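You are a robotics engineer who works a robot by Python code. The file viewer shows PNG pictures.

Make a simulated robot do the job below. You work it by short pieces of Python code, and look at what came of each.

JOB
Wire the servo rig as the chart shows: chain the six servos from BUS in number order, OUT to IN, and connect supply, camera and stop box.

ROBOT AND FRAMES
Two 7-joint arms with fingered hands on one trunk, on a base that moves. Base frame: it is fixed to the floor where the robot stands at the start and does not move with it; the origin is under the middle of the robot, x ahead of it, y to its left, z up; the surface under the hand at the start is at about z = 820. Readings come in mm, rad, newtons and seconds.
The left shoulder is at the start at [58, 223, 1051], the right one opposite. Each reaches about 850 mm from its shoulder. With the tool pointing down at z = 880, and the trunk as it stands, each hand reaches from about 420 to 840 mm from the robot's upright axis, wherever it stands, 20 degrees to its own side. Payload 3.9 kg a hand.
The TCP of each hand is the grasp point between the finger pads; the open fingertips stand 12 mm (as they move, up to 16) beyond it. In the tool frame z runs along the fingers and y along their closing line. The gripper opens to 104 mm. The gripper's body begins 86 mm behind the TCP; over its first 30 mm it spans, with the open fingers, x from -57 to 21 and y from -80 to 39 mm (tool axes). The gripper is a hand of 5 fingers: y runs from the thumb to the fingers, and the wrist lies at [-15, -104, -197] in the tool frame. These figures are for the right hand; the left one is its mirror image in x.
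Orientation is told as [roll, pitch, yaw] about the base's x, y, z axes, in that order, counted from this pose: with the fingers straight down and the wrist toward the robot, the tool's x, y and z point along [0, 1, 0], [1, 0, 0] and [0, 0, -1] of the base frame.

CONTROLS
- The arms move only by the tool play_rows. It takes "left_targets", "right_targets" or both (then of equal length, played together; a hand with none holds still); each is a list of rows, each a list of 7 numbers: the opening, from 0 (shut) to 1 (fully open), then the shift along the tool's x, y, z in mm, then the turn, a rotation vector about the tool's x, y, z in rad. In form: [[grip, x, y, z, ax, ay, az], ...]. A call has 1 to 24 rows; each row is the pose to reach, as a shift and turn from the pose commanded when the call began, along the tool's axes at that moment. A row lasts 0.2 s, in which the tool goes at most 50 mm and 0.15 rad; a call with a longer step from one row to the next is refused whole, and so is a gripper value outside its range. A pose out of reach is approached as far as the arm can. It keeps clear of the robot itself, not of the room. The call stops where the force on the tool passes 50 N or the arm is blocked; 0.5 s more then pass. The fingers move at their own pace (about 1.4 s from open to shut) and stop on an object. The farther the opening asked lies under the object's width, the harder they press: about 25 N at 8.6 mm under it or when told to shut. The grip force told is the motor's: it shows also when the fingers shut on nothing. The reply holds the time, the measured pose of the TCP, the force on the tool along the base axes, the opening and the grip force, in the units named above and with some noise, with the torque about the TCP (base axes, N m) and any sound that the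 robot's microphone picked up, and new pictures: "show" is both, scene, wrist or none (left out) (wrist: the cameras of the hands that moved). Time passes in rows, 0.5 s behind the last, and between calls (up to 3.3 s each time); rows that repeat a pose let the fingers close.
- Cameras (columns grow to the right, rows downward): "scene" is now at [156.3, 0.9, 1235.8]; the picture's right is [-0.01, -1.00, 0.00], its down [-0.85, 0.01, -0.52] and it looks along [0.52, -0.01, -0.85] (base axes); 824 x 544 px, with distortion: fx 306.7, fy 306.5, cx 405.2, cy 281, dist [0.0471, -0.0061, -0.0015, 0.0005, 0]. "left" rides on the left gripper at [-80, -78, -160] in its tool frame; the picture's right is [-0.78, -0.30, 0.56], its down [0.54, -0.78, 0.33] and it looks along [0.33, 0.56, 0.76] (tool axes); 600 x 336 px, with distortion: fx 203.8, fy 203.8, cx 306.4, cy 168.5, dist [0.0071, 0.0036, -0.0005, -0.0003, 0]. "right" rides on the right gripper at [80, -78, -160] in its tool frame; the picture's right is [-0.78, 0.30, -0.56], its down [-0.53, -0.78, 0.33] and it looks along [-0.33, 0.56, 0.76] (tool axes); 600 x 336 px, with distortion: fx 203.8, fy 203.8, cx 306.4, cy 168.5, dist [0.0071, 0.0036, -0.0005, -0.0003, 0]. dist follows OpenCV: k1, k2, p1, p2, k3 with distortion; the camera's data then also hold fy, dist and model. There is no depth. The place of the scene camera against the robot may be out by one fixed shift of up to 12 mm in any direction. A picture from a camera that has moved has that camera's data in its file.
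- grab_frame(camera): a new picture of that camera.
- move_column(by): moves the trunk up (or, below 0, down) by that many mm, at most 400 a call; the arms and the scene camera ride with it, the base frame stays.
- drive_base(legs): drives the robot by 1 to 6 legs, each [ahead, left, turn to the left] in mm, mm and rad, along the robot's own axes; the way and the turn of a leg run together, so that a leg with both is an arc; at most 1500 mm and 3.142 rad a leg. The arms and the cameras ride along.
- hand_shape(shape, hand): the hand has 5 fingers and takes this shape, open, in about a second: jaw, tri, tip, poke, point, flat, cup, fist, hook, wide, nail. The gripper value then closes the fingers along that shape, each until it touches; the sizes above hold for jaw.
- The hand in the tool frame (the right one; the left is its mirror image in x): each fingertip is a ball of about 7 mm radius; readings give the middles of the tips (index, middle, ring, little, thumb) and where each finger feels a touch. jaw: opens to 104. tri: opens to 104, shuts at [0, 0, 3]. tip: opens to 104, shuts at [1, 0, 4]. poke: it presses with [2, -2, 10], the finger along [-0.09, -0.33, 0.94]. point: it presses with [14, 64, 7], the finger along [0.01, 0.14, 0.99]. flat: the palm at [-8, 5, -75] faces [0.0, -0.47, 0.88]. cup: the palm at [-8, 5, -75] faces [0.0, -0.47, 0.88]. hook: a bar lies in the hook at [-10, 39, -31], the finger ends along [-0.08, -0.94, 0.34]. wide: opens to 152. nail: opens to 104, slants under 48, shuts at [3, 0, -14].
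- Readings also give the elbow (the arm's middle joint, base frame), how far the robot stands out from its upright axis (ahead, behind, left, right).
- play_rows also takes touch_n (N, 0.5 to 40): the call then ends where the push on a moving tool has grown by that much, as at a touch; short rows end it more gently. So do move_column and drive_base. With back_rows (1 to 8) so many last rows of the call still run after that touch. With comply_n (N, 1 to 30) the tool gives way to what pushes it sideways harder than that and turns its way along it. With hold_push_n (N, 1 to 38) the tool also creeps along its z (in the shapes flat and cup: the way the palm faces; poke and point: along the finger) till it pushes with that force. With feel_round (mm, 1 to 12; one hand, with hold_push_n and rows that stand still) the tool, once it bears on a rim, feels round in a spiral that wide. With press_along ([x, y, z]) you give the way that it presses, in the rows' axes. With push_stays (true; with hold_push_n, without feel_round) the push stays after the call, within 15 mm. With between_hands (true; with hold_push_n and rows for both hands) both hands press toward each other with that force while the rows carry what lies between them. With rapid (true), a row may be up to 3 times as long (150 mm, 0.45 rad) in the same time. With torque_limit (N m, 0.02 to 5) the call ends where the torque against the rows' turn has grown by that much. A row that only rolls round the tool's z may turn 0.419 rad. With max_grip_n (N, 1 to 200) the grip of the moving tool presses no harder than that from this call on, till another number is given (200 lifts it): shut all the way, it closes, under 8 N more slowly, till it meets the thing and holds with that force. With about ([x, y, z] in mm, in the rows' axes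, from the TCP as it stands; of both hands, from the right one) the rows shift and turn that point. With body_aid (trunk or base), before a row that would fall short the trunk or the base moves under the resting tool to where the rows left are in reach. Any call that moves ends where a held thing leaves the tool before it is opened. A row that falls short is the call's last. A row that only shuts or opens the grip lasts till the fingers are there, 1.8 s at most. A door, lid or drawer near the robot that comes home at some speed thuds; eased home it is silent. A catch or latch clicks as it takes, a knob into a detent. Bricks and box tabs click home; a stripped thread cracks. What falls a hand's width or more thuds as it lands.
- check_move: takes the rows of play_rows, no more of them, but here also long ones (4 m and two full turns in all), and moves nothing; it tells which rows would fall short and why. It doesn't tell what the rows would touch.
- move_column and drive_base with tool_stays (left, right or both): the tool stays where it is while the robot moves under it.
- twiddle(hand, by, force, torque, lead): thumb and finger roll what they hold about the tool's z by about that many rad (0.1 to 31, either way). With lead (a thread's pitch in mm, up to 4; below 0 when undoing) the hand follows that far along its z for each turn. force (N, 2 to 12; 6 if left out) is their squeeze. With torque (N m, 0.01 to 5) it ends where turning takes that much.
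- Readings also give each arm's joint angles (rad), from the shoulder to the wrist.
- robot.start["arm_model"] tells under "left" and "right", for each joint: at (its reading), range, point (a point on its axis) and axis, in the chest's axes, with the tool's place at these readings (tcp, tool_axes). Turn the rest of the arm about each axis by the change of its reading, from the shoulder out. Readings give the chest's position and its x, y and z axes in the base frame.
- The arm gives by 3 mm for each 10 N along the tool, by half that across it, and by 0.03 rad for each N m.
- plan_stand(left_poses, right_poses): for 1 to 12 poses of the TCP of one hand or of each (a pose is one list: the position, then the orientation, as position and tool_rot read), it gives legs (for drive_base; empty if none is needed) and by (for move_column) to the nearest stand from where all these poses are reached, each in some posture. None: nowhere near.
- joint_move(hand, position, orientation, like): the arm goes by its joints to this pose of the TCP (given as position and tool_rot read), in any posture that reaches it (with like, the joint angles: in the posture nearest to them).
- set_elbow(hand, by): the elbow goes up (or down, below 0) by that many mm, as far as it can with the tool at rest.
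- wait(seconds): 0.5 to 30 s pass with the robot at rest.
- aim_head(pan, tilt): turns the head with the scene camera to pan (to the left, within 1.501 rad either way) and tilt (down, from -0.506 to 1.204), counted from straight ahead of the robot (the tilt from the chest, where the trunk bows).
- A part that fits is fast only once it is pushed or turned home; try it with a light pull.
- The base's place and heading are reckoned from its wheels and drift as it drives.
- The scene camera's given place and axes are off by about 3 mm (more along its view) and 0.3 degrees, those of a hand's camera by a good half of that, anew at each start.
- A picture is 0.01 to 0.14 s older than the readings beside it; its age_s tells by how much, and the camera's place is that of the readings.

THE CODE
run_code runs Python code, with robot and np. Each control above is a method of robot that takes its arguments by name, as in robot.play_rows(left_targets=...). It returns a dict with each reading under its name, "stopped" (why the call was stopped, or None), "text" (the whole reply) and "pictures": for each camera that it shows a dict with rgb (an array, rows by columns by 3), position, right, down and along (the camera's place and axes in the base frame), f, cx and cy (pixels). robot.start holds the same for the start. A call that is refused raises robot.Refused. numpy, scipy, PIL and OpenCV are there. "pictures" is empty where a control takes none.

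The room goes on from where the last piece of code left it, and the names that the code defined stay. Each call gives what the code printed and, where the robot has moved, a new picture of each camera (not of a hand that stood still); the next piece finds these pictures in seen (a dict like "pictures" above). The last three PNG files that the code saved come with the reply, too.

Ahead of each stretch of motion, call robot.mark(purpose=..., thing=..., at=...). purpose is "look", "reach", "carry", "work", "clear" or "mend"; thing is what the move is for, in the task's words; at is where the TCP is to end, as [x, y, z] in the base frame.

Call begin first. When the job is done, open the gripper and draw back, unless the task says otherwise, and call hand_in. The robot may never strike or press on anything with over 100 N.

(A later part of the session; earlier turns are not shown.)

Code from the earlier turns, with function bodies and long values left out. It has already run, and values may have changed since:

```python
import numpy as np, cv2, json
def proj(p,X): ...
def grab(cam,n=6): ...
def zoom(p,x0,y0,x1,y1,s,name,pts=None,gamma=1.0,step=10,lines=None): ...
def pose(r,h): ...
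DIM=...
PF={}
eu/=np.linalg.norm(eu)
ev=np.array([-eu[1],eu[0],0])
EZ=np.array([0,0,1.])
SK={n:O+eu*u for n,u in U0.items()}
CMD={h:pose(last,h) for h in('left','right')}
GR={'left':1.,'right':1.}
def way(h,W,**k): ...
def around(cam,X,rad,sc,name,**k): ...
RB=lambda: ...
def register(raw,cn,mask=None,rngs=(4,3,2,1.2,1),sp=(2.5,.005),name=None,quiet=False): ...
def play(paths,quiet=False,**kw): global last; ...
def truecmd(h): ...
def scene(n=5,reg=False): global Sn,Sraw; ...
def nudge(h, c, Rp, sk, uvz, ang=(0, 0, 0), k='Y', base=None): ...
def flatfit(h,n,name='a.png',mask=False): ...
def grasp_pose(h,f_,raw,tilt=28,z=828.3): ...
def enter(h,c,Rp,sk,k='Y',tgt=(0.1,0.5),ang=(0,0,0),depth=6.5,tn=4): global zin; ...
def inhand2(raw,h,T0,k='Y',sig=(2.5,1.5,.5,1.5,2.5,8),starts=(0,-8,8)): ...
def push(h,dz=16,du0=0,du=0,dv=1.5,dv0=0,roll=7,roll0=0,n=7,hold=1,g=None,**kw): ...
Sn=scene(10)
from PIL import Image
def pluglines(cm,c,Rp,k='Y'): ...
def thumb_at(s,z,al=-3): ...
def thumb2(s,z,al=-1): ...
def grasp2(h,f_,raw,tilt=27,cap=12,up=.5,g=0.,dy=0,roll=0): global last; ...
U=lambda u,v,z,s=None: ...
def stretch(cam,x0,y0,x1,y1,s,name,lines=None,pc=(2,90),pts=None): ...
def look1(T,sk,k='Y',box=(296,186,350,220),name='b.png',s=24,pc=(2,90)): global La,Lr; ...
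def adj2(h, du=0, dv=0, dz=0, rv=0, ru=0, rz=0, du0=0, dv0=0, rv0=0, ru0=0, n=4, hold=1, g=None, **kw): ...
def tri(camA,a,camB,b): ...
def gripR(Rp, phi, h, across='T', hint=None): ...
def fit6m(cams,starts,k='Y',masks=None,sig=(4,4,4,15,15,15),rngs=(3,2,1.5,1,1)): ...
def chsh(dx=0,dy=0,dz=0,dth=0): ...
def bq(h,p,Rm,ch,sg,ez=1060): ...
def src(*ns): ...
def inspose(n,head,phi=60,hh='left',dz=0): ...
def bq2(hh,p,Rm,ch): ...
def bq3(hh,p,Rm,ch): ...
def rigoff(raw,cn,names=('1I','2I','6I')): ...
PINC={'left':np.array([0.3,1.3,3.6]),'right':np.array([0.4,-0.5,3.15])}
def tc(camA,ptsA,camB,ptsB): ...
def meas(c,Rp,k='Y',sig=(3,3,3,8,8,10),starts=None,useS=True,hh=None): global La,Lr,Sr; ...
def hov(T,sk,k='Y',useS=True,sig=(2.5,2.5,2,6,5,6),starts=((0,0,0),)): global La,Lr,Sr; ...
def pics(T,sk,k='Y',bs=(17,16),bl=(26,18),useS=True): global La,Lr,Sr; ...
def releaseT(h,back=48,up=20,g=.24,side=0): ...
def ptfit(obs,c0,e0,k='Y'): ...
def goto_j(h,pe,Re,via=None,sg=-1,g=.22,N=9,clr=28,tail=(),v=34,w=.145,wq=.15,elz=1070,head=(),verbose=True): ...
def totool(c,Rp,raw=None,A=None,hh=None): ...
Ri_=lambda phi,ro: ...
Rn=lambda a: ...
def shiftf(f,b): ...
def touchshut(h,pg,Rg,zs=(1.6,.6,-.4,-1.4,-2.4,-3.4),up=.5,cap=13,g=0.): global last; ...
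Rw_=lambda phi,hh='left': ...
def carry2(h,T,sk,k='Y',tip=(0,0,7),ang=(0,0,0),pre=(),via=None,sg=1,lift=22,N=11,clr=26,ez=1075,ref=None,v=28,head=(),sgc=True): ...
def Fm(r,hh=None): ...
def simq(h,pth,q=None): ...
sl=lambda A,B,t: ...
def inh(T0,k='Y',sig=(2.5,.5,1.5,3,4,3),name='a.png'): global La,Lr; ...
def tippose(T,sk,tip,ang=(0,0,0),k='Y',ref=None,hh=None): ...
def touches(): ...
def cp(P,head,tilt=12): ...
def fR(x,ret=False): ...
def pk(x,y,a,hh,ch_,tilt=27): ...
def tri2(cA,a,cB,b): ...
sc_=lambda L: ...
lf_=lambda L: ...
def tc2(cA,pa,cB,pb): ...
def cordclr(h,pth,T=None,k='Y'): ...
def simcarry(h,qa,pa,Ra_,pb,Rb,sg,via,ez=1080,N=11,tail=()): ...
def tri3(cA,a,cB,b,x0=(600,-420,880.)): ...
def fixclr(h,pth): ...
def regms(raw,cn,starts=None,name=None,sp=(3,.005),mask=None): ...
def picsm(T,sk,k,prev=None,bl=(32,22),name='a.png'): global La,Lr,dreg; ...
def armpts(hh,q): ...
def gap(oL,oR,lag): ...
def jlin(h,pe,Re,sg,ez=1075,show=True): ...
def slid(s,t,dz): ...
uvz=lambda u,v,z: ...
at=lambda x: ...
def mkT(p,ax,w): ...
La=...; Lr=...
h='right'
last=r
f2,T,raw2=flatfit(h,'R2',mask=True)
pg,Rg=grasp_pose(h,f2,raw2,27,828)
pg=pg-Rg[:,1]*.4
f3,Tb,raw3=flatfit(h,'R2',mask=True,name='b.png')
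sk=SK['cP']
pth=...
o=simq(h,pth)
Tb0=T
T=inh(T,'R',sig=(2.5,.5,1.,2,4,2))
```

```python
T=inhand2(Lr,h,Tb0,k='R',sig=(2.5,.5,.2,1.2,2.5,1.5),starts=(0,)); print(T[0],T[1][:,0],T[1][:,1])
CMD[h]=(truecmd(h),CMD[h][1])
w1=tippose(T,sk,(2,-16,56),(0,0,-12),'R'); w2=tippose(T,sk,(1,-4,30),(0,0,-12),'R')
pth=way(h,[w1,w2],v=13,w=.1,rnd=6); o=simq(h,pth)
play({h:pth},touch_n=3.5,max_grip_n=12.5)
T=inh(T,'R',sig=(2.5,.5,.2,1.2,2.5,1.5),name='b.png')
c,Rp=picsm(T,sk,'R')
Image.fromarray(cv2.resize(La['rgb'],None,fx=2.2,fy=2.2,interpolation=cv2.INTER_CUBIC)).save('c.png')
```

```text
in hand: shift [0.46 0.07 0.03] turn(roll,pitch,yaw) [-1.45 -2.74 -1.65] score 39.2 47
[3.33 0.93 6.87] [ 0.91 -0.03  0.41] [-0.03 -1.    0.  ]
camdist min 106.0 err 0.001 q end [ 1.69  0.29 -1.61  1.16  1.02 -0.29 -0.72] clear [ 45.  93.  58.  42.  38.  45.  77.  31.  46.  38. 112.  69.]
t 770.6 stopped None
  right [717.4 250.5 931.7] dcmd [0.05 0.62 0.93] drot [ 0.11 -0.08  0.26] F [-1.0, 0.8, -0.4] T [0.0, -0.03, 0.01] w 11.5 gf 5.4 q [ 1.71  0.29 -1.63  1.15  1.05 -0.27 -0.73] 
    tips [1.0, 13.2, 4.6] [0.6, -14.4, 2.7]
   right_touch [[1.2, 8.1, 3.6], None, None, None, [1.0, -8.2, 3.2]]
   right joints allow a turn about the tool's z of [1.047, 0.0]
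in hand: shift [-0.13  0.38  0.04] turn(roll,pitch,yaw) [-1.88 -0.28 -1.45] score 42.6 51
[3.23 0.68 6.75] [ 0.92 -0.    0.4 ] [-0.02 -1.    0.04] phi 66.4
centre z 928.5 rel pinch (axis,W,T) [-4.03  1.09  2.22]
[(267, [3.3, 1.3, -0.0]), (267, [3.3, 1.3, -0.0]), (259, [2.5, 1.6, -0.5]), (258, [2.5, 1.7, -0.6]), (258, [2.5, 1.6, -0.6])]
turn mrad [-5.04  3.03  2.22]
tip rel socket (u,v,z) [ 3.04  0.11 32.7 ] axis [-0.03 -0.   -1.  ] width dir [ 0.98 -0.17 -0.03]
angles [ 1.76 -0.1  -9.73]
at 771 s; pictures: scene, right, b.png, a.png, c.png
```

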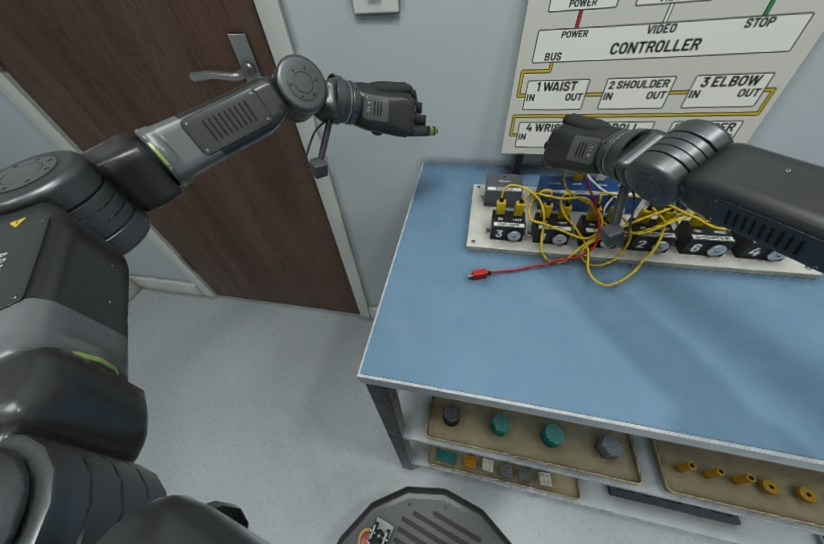

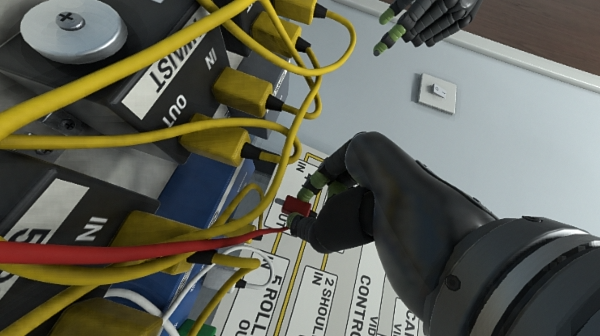

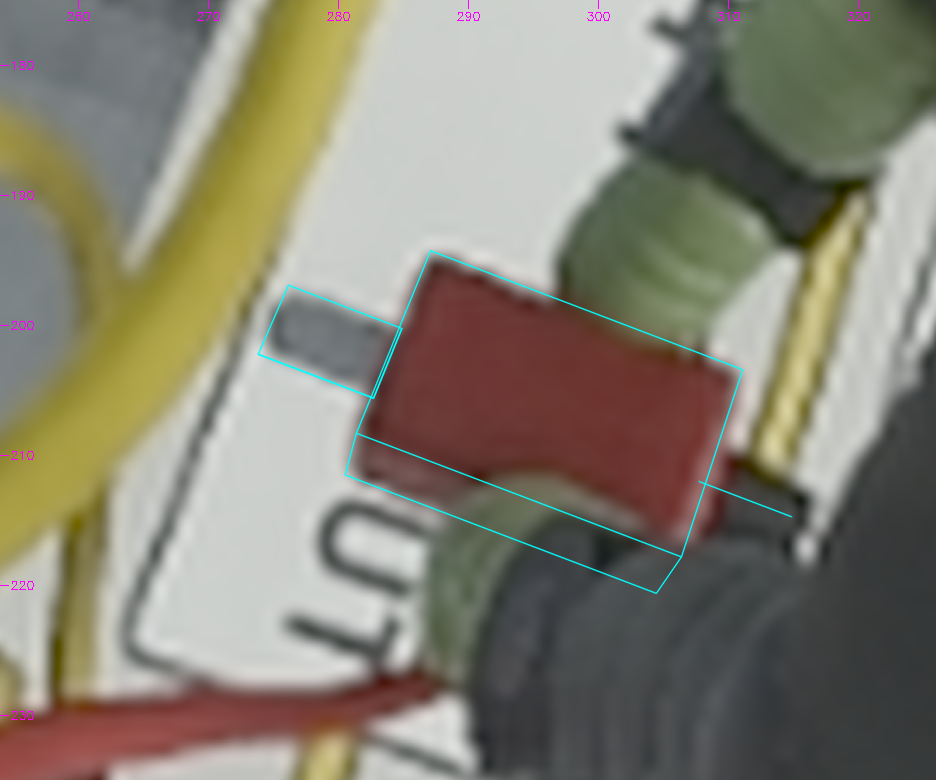

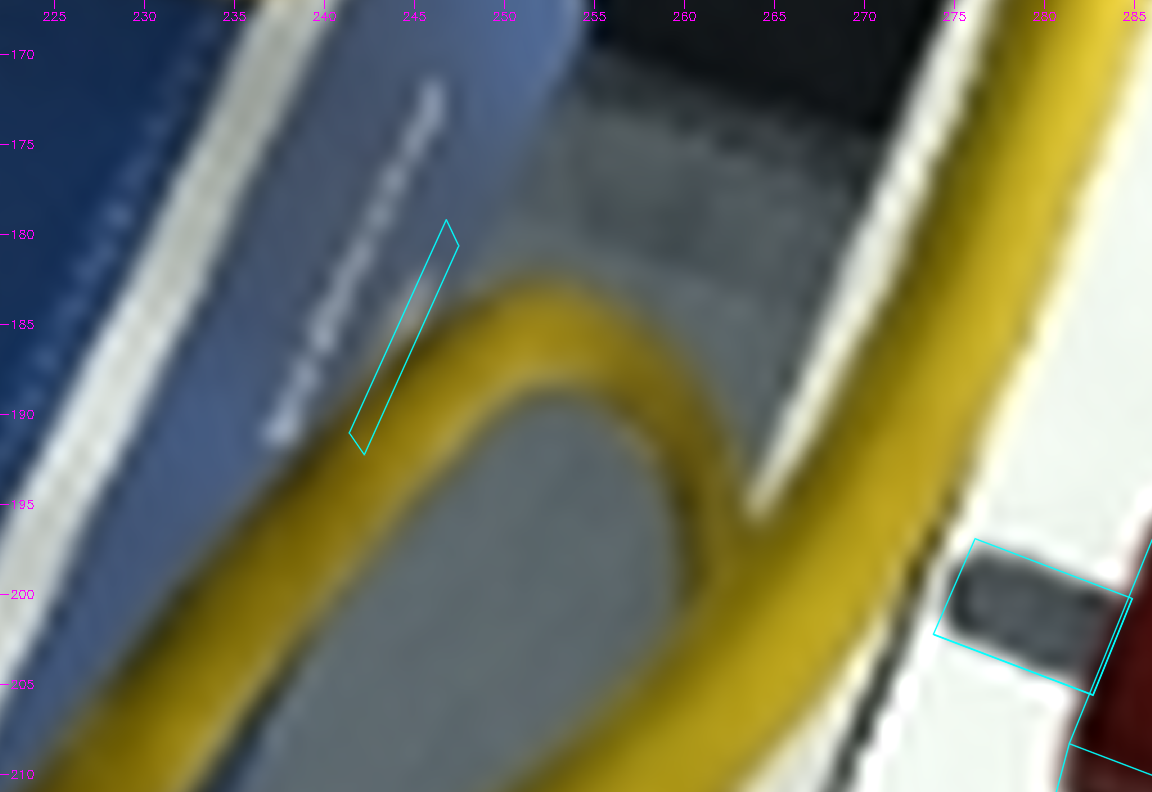

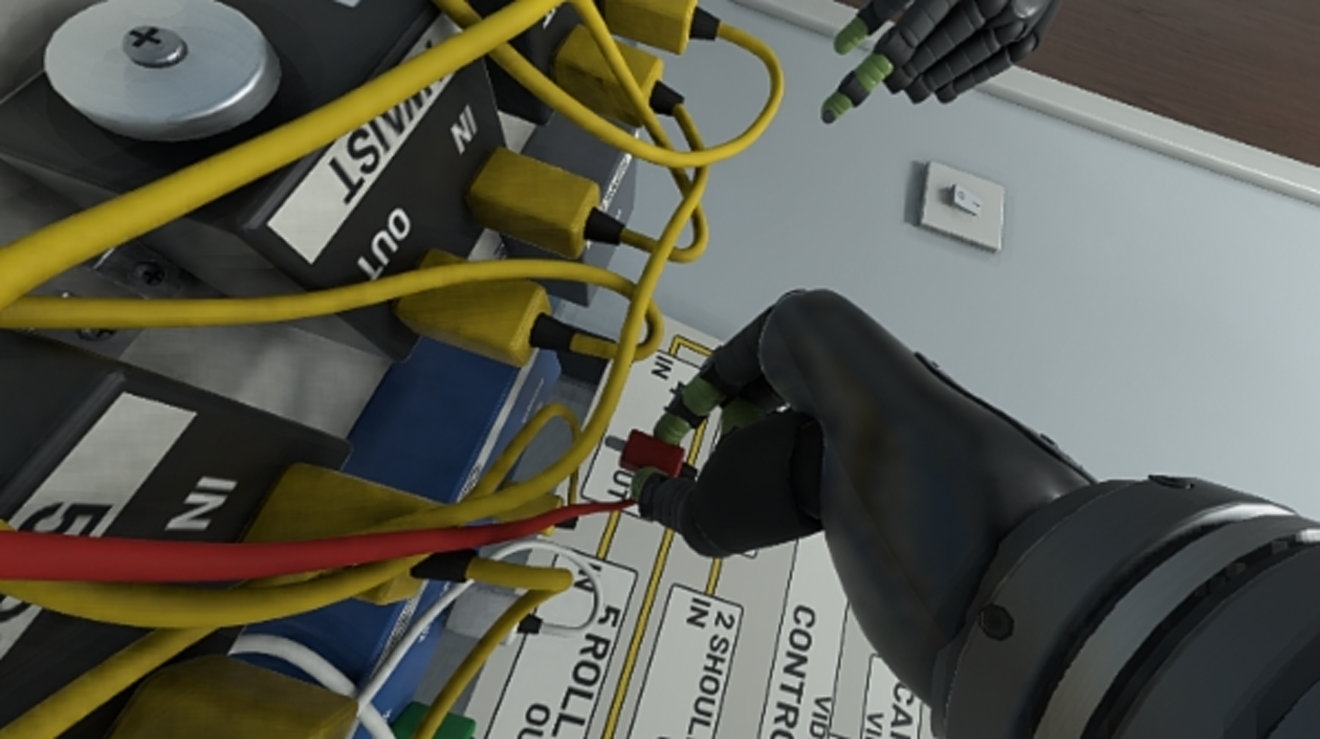

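```python
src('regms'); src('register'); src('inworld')
def sideview(c,Rp,sk,name='a.png',k='R'):
    global Sv,SvRaw
    SvRaw=grab('left',14); Sv=register(SvRaw,'left') if False else regms(SvRaw,'left')
    u,v=proj(Sv,sk+EZ*14)[0].round().astype(int)
    zoom(Sv,u-22,v-15,u+22,v+15,26,name,lines=pluglines(Sv,c,Rp,k)+[proj(Sv,[sk-ev*3,sk+ev*3]),proj(Sv,[sk-eu*3,sk+eu*3])],gamma=.7)
    zoom(Sv,u-22,v-15,u+22,v+15,26,'b.png',gamma=.7)
sideview(c,Rp,sk)
```

```text
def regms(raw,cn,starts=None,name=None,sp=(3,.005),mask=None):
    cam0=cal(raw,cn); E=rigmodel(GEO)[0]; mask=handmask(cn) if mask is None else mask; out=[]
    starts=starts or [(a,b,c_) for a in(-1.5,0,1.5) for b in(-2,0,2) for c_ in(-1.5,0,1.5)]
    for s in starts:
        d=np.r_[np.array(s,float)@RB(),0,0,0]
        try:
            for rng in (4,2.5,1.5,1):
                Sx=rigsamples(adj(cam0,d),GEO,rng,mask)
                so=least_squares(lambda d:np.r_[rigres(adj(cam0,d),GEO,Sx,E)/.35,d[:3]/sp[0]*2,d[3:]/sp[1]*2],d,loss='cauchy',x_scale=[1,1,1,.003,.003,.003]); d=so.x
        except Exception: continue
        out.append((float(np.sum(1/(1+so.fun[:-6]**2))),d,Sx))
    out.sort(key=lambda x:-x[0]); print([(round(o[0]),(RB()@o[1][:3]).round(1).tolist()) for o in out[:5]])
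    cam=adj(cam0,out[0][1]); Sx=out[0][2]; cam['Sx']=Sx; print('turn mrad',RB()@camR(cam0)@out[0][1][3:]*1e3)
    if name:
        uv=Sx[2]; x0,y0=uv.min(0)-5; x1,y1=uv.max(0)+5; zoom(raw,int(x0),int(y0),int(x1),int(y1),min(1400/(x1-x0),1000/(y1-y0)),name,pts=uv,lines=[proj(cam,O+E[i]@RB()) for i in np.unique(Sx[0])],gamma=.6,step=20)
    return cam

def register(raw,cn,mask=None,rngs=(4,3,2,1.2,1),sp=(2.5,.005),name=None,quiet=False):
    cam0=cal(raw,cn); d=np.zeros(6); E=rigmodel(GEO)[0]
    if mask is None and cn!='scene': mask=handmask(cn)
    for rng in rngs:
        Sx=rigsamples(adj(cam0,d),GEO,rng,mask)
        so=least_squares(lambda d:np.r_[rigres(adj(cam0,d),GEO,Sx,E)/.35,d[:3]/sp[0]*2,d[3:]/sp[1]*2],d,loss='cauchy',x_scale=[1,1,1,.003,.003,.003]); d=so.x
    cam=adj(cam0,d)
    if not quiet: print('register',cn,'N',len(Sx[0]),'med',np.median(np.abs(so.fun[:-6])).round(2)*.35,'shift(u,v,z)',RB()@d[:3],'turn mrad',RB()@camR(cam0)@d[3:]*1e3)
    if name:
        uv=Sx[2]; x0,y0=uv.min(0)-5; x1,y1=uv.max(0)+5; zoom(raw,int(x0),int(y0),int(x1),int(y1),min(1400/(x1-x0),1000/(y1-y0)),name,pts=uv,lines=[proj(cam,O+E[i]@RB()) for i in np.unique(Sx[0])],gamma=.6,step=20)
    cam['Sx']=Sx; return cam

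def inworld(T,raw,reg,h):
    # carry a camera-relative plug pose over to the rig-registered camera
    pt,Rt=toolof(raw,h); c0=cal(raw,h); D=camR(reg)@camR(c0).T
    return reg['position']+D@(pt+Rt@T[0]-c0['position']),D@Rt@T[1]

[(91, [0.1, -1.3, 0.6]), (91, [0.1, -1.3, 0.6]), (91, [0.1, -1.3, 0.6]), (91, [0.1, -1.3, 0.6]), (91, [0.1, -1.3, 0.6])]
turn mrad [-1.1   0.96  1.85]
at 771 s; pictures: a.png, b.png
```

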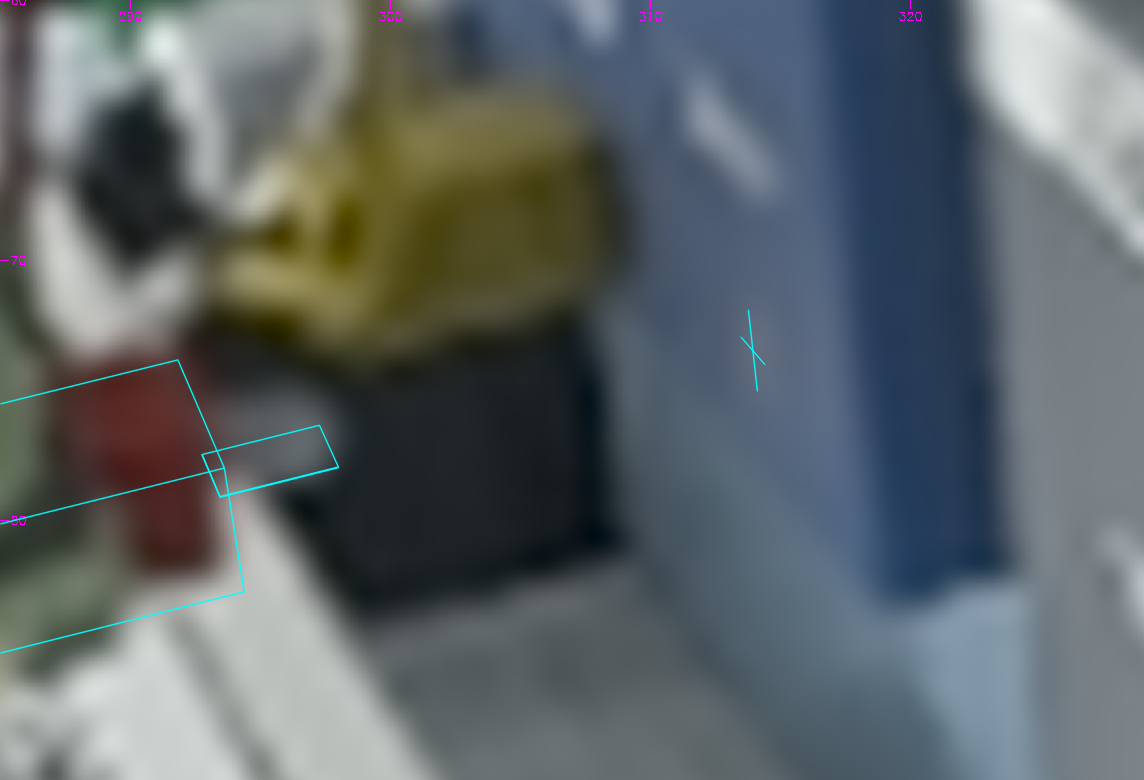

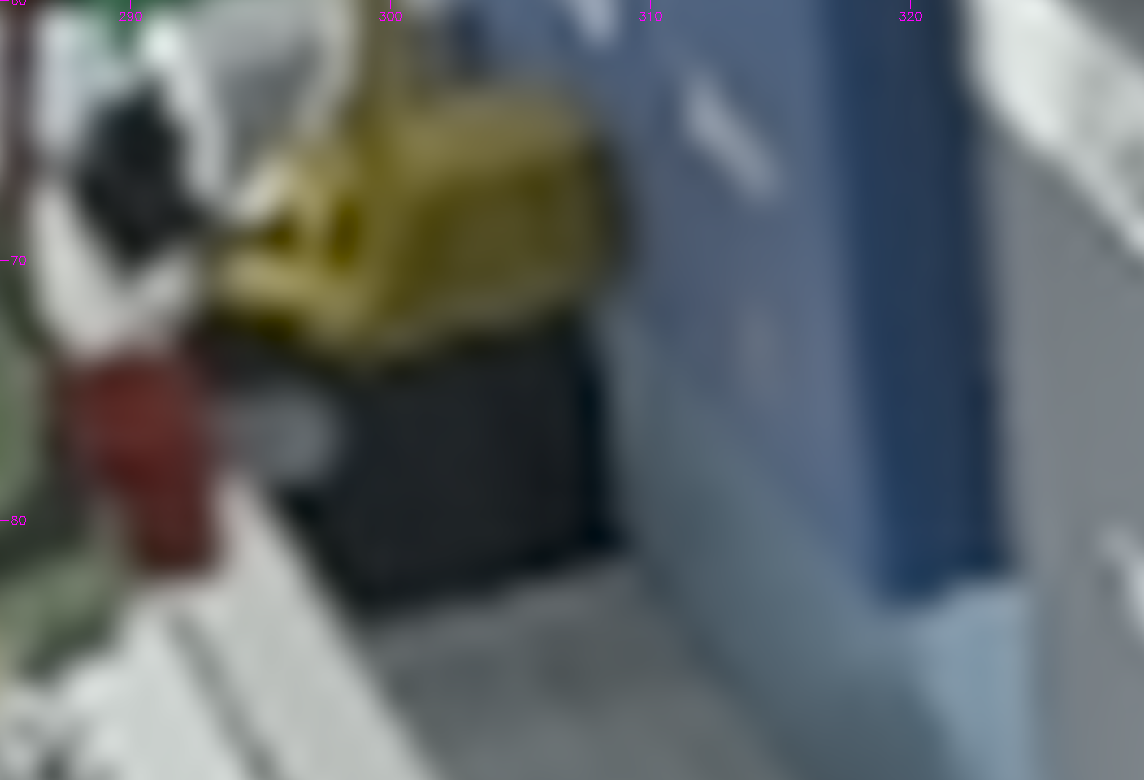

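```python
CMD[h]=(truecmd(h),CMD[h][1])
a1=nudge(h,c,Rp,sk,(-.3,.7,17),(-1.7,0,0),'R'); a2=nudge(h,c,Rp,sk,(-.3,.7,6),(-1.7,0,0),'R')
pth=way(h,[a1,a2],v=7,w=.05,rnd=4); pth=[(p,Rm,.045) for p,Rm,g in pth]
play({h:pth},touch_n=3,max_grip_n=12)
Tp=T
T=inh(T,'R',sig=(2.5,.5,.2,1.2,2.5,1.5),name='c.png')
c,Rp=picsm(T,sk,'R',name='d.png')
sideview(c,Rp,sk); Image.open('d.png').save('c.png')
```

```text
t 772.5 stopped None
  right [718.7 254.2 904.4] dcmd [1.61 0.06 0.38] drot [ 0.05 -0.22 -0.08] F [0.3, -1.6, -0.9] T [0.03, -0.03, 0.03] w 11.5 gf 5.5 q [ 1.64  0.27 -1.59  1.14  0.92 -0.29 -0.69] 
    tips [1.0, 13.2, 4.6] [0.6, -14.4, 2.7]
   right_touch [[1.5, 7.9, 4.3], None, None, None, [0.9, -7.5, 2.6]]
   right joints allow a turn about the tool's z of [1.047, 0.0]
in hand: shift [-0.06  0.1   0.03] turn(roll,pitch,yaw) [ 0.1  -2.6   0.85] score 37.5 46
[3.27 0.49 6.49] [ 0.93 -0.02  0.36] [-0.04 -1.    0.03] phi 68.9
centre z 900.9 rel pinch (axis,W,T) [-3.85  0.98  2.14]
[(217, [2.3, 1.0, -0.6]), (217, [2.3, 1.0, -0.6]), (217, [2.3, 1.0, -0.6]), (217, [2.3, 1.0, -0.6]), (217, [2.3, 1.0, -0.6])]
turn mrad [-0.08  0.05  0.5 ]
tip rel socket (u,v,z) [-0.61 -0.    5.37] axis [ 0.01 -0.04 -1.  ] width dir [ 0.98 -0.18  0.02]
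angles [ -0.52  -2.38 -10.37]
[(90, [0.2, -1.3, 0.9]), (90, [0.2, -1.3, 0.9]), (90, [0.2, -1.3, 0.9]), (90, [0.2, -1.3, 0.9]), (90, [0.2, -1.3, 0.9])]
turn mrad [-1.65  1.49  2.15]
at 772 s; pictures: scene, right, a.png, b.png, c.png
```

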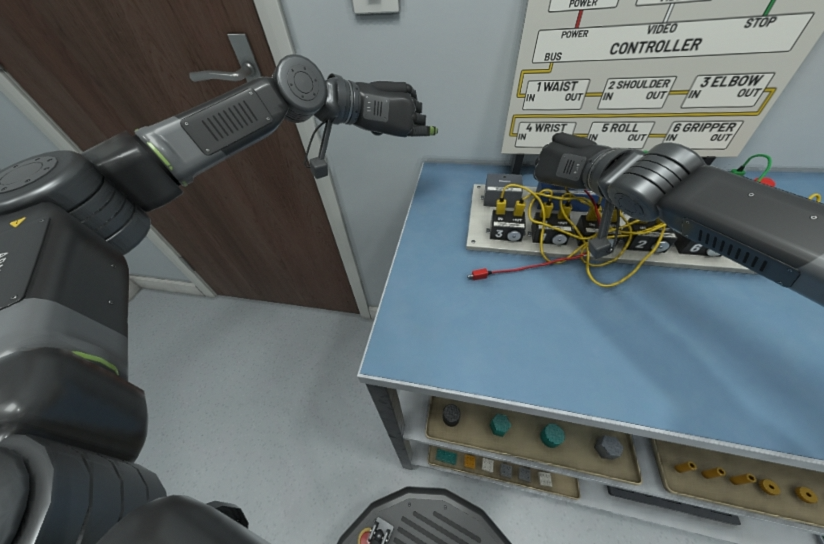

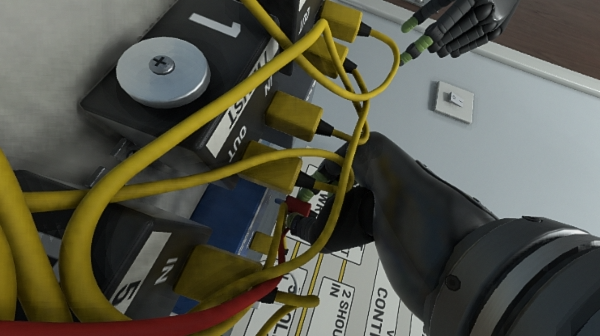

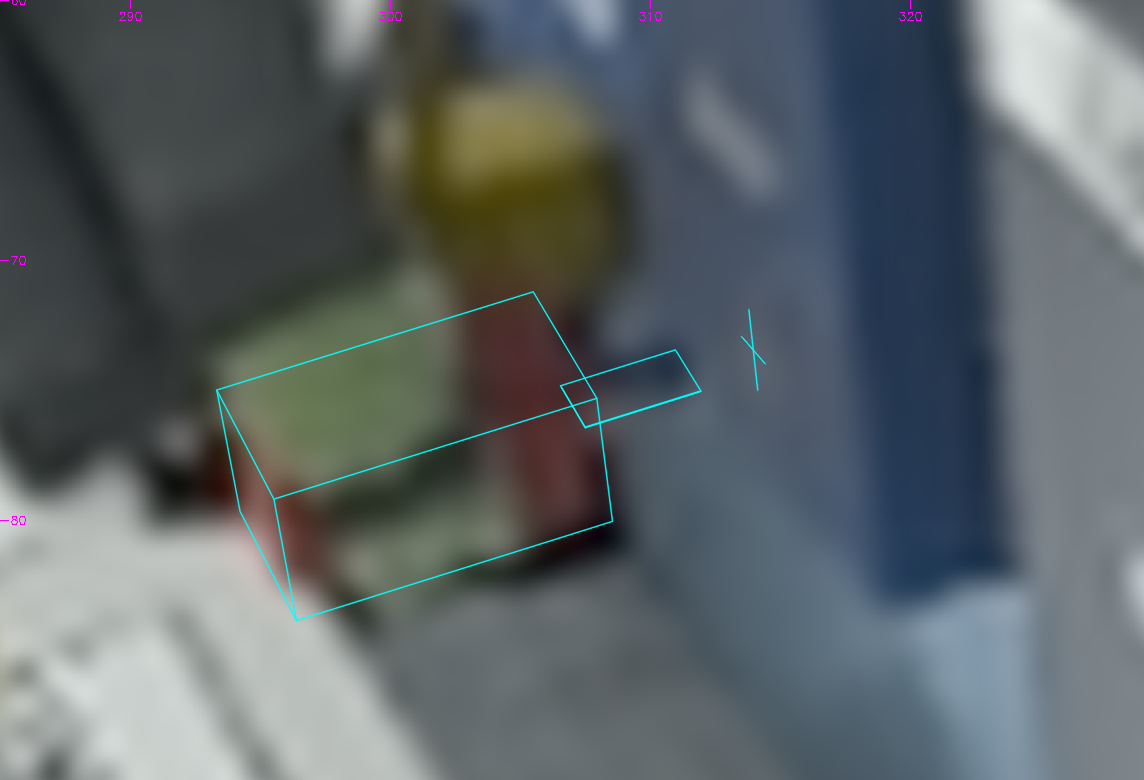

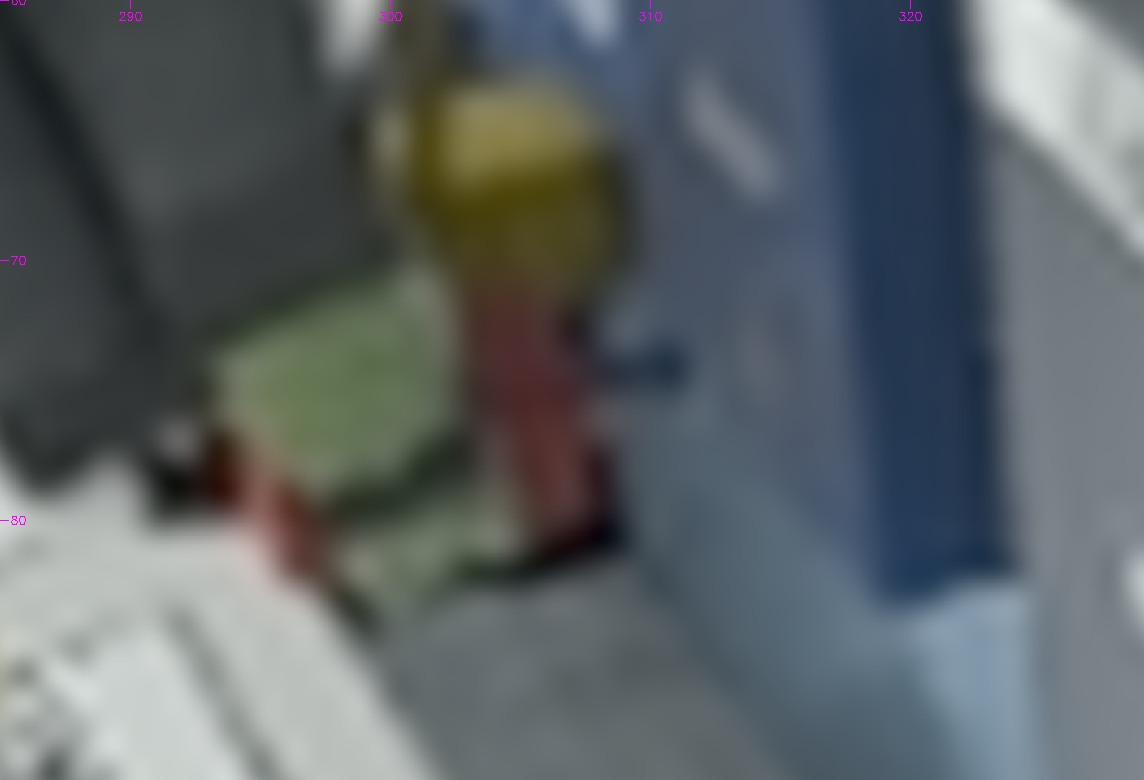

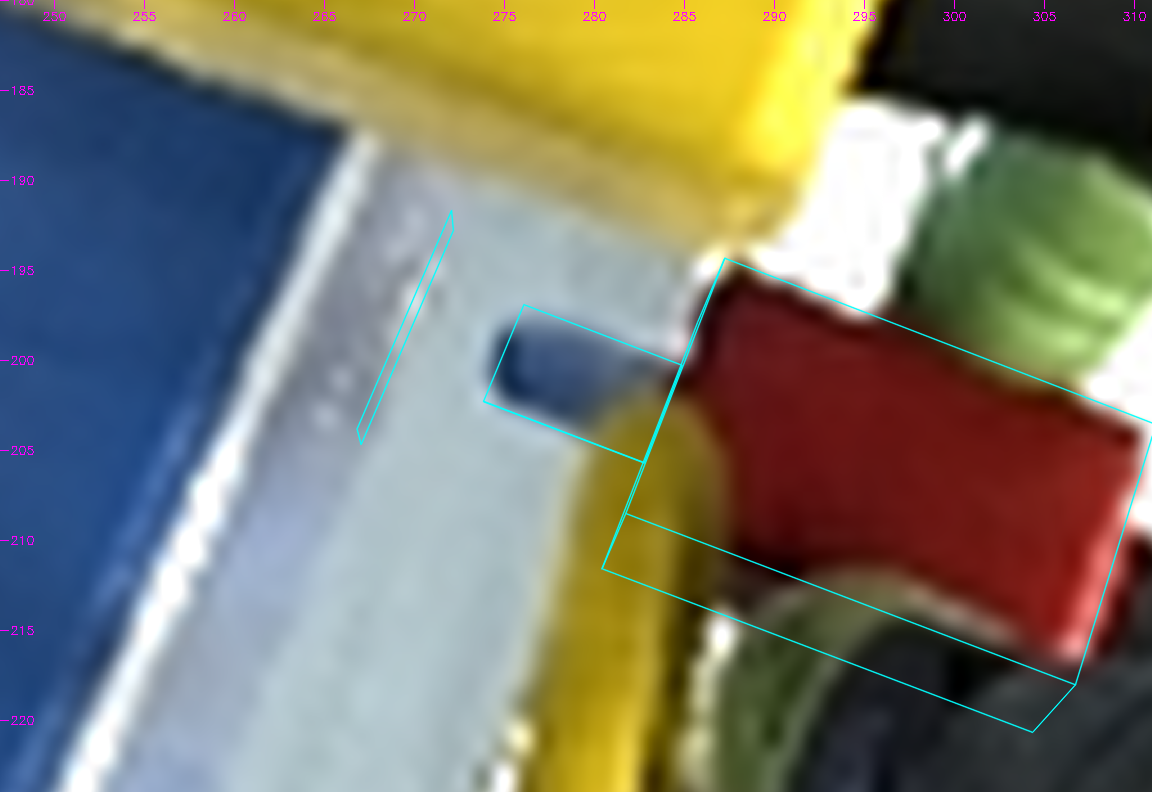

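```python
robot.mark(purpose='work',thing='red plug into controller POWER',at=[float(x) for x in pose(last,h)[0]-EZ*15])
CMD[h]=(truecmd(h),CMD[h][1]); GR[h]=0.
enter(h,c,Rp,sk,'R',tgt=(-0.3,0.2),ang=(0,1,0),tn=2.5)
c,Rp=picsm(T,sk,'R',name='d.png')
sideview(c,Rp,sk); Image.open('d.png').save('c.png')
```

```text
t 774.4 stopped stopped in row 7 (right hand): the force on the tool changed by as much as was asked; the commanded pose now lies on the row's line, as far along as the tool got
  right [717.5 253.4 896.3] dcmd [0. 0. 0.] drot [0. 0. 0.] F [-0.2, 1.1, 0.3] T [0.05, -0.01, 0.01] w 10.6 gf 7.1 q [ 1.59  0.27 -1.56  1.14  0.85 -0.28 -0.67] 
    tips [1.0, 13.2, 4.6] [0.5, -13.0, 3.0]
   right_touch [[0.5, 7.7, 4.6], None, None, None, [-1.1, -7.6, 3.0]]
   right joints allow a turn about the tool's z of [1.047, -0.175]
   stopped in row 7 (right hand) the force on the tool changed by as much as was asked; the commanded pose now lies on the row's line, as far along as the tool got
moved [ 0.49 -1.36 -8.1 ] -> tip z about -2.7
[(242, [1.6, 1.1, -0.4]), (242, [1.7, 1.1, -0.4]), (242, [1.7, 1.1, -0.4]), (241, [1.7, 1.1, -0.4]), (241, [1.7, 1.1, -0.4])]
turn mrad [ 2.98  1.67 -0.42]
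tip rel socket (u,v,z) [-0.82  0.29 -2.43] axis [ 0.01 -0.03 -1.  ] width dir [ 0.98 -0.18  0.01]
angles [ -0.3   -1.47 -10.42]
[(84, [-0.0, -1.1, 0.3]), (84, [0.0, -1.1, 0.3]), (84, [0.0, -1.1, 0.3]), (84, [0.0, -1.1, 0.3]), (84, [0.1, -1.2, 0.4])]
turn mrad [-1.07  0.14  1.46]
at 775 s; pictures: scene, right, a.png, b.png, c.png
```

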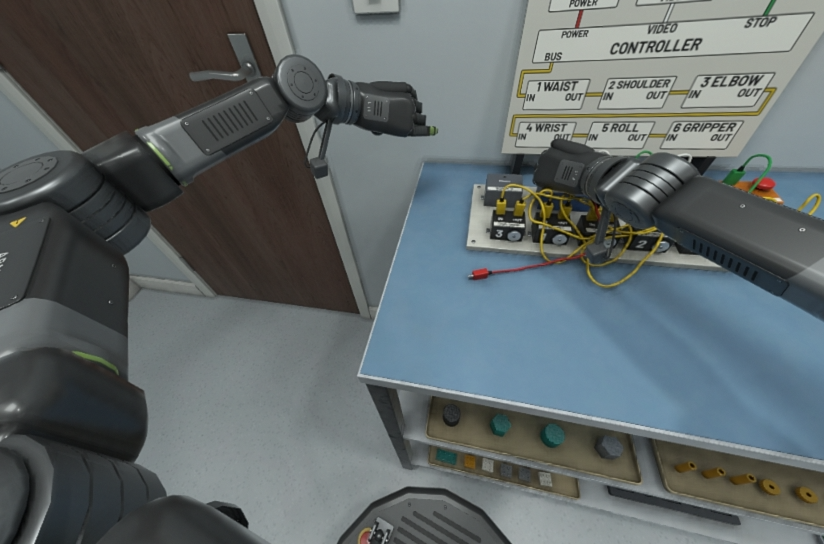

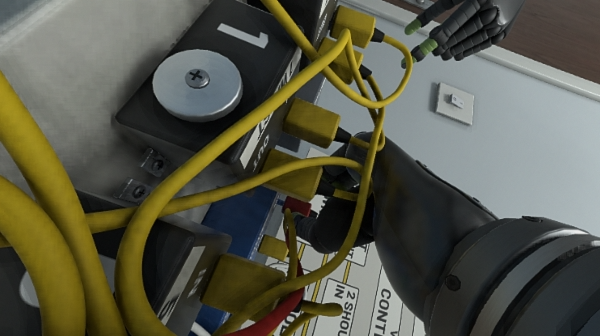

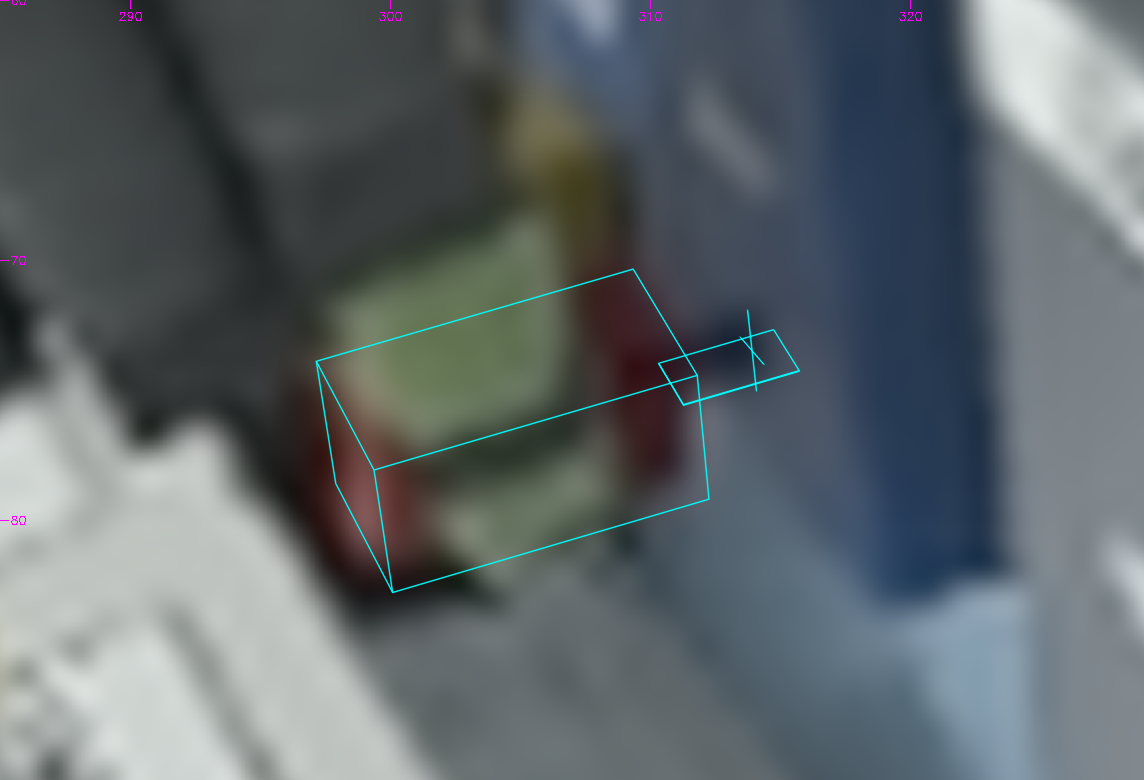

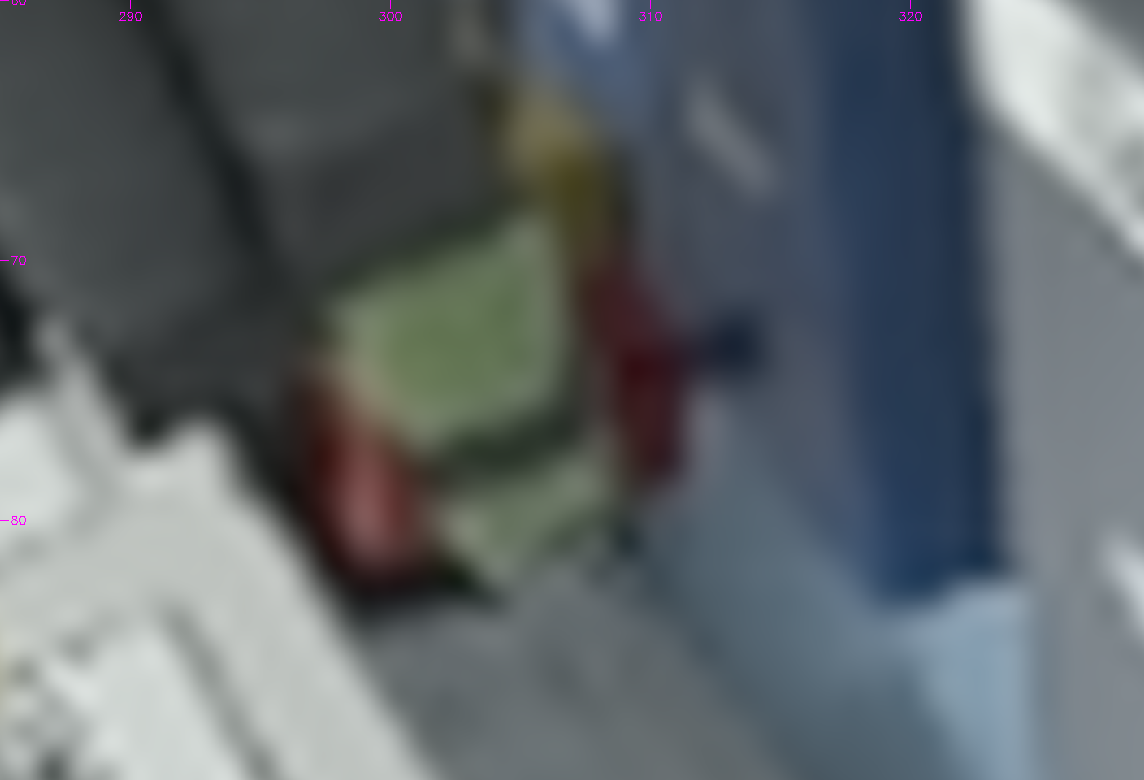

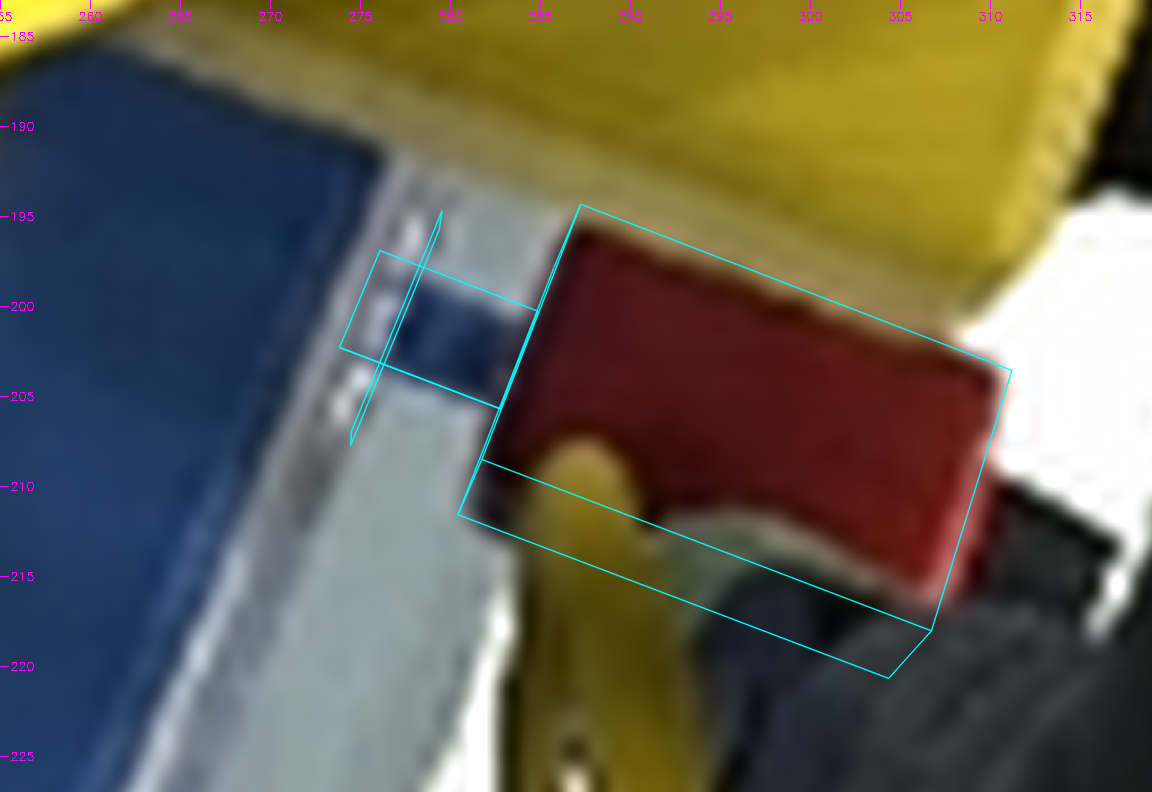

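```python
CMD[h]=(truecmd(h),CMD[h][1]); b=CMD[h]
play({h:[(b[0],b[1],.05),(b[0]-EZ*.3,b[1],0.),(b[0]-EZ*.6,b[1],0.),(b[0]-EZ*.9,b[1],0.)]},max_grip_n=12)
z0=pose(last,h)[0].copy()
r=push(h,dz=11,du=1.8,dv=1.5,roll=3.5,n=6,hold=2); Fm(r); print('moved',RB()@(pose(r,h)[0]-z0))
c,Rp=picsm(T,sk,'R',name='d.png')
sideview(c,Rp,sk); Image.open('d.png').save('c.png')
```

```text
t 775.6 stopped None
  right [717.2 253.3 896.3] dcmd [ 0.07 -0.48  1.18] drot [ 0.   -0.06 -0.  ] F [0.1, 1.0, 1.6] T [0.02, -0.01, -0.02] w 10.1 gf 5.0 q [ 1.59  0.27 -1.56  1.14  0.84 -0.28 -0.67] 
    tips [1.0, 13.2, 4.6] [0.5, -13.0, 3.0]
   right_touch [[0.4, 8.0, 3.8], None, None, None, [-0.4, -8.3, 2.8]]
   right joints allow a turn about the tool's z of [1.047, -0.175]
t 777.3 stopped None
  right [716.5 255.1 891.2] dcmd [-2.5   2.67  6.71] drot [-0.08 -0.33  0.47] F [-1.7, 2.0, 8.4] T [0.03, 0.08, -0.09] w 8.0 gf 12.0 q [ 1.58  0.27 -1.57  1.11  0.89 -0.21 -0.68] 
    tips [-0.4, 13.1, 5.6] [-2.2, -12.1, 2.7]
   left_mean force [-0.37, 0.34, -0.35]
   right_mean force [-2.45, 1.5, 8.76]
   right_touch [[0.1, 8.4, 4.6], None, None, None, [-3.1, -7.9, 2.7]]
   right joints allow a turn about the tool's z of [1.047, 0.0]
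F uvz [-2.  -2.   8.8] heard None
moved [-1.92 -0.25 -5.1 ]
[(234, [1.5, 1.5, 0.2]), (234, [1.5, 1.5, 0.2]), (234, [1.5, 1.5, 0.2]), (234, [1.5, 1.5, 0.2]), (234, [1.5, 1.5, 0.2])]
turn mrad [ 3.71  1.73 -2.14]
tip rel socket (u,v,z) [-3.24  1.22 -7.54] axis [-0.06 -0.02 -1.  ] width dir [ 0.98 -0.17 -0.05]
angles [ 3.13 -1.09 -9.88]
[(78, [0.5, -1.7, 0.9]), (78, [0.5, -1.7, 1.0]), (78, [0.6, -1.7, 0.9]), (78, [0.5, -1.7, 0.9]), (78, [0.6, -1.6, 0.9])]
turn mrad [-1.56 -0.17  1.67]
at 777 s; pictures: scene, right, a.png, b.png, c.png
```

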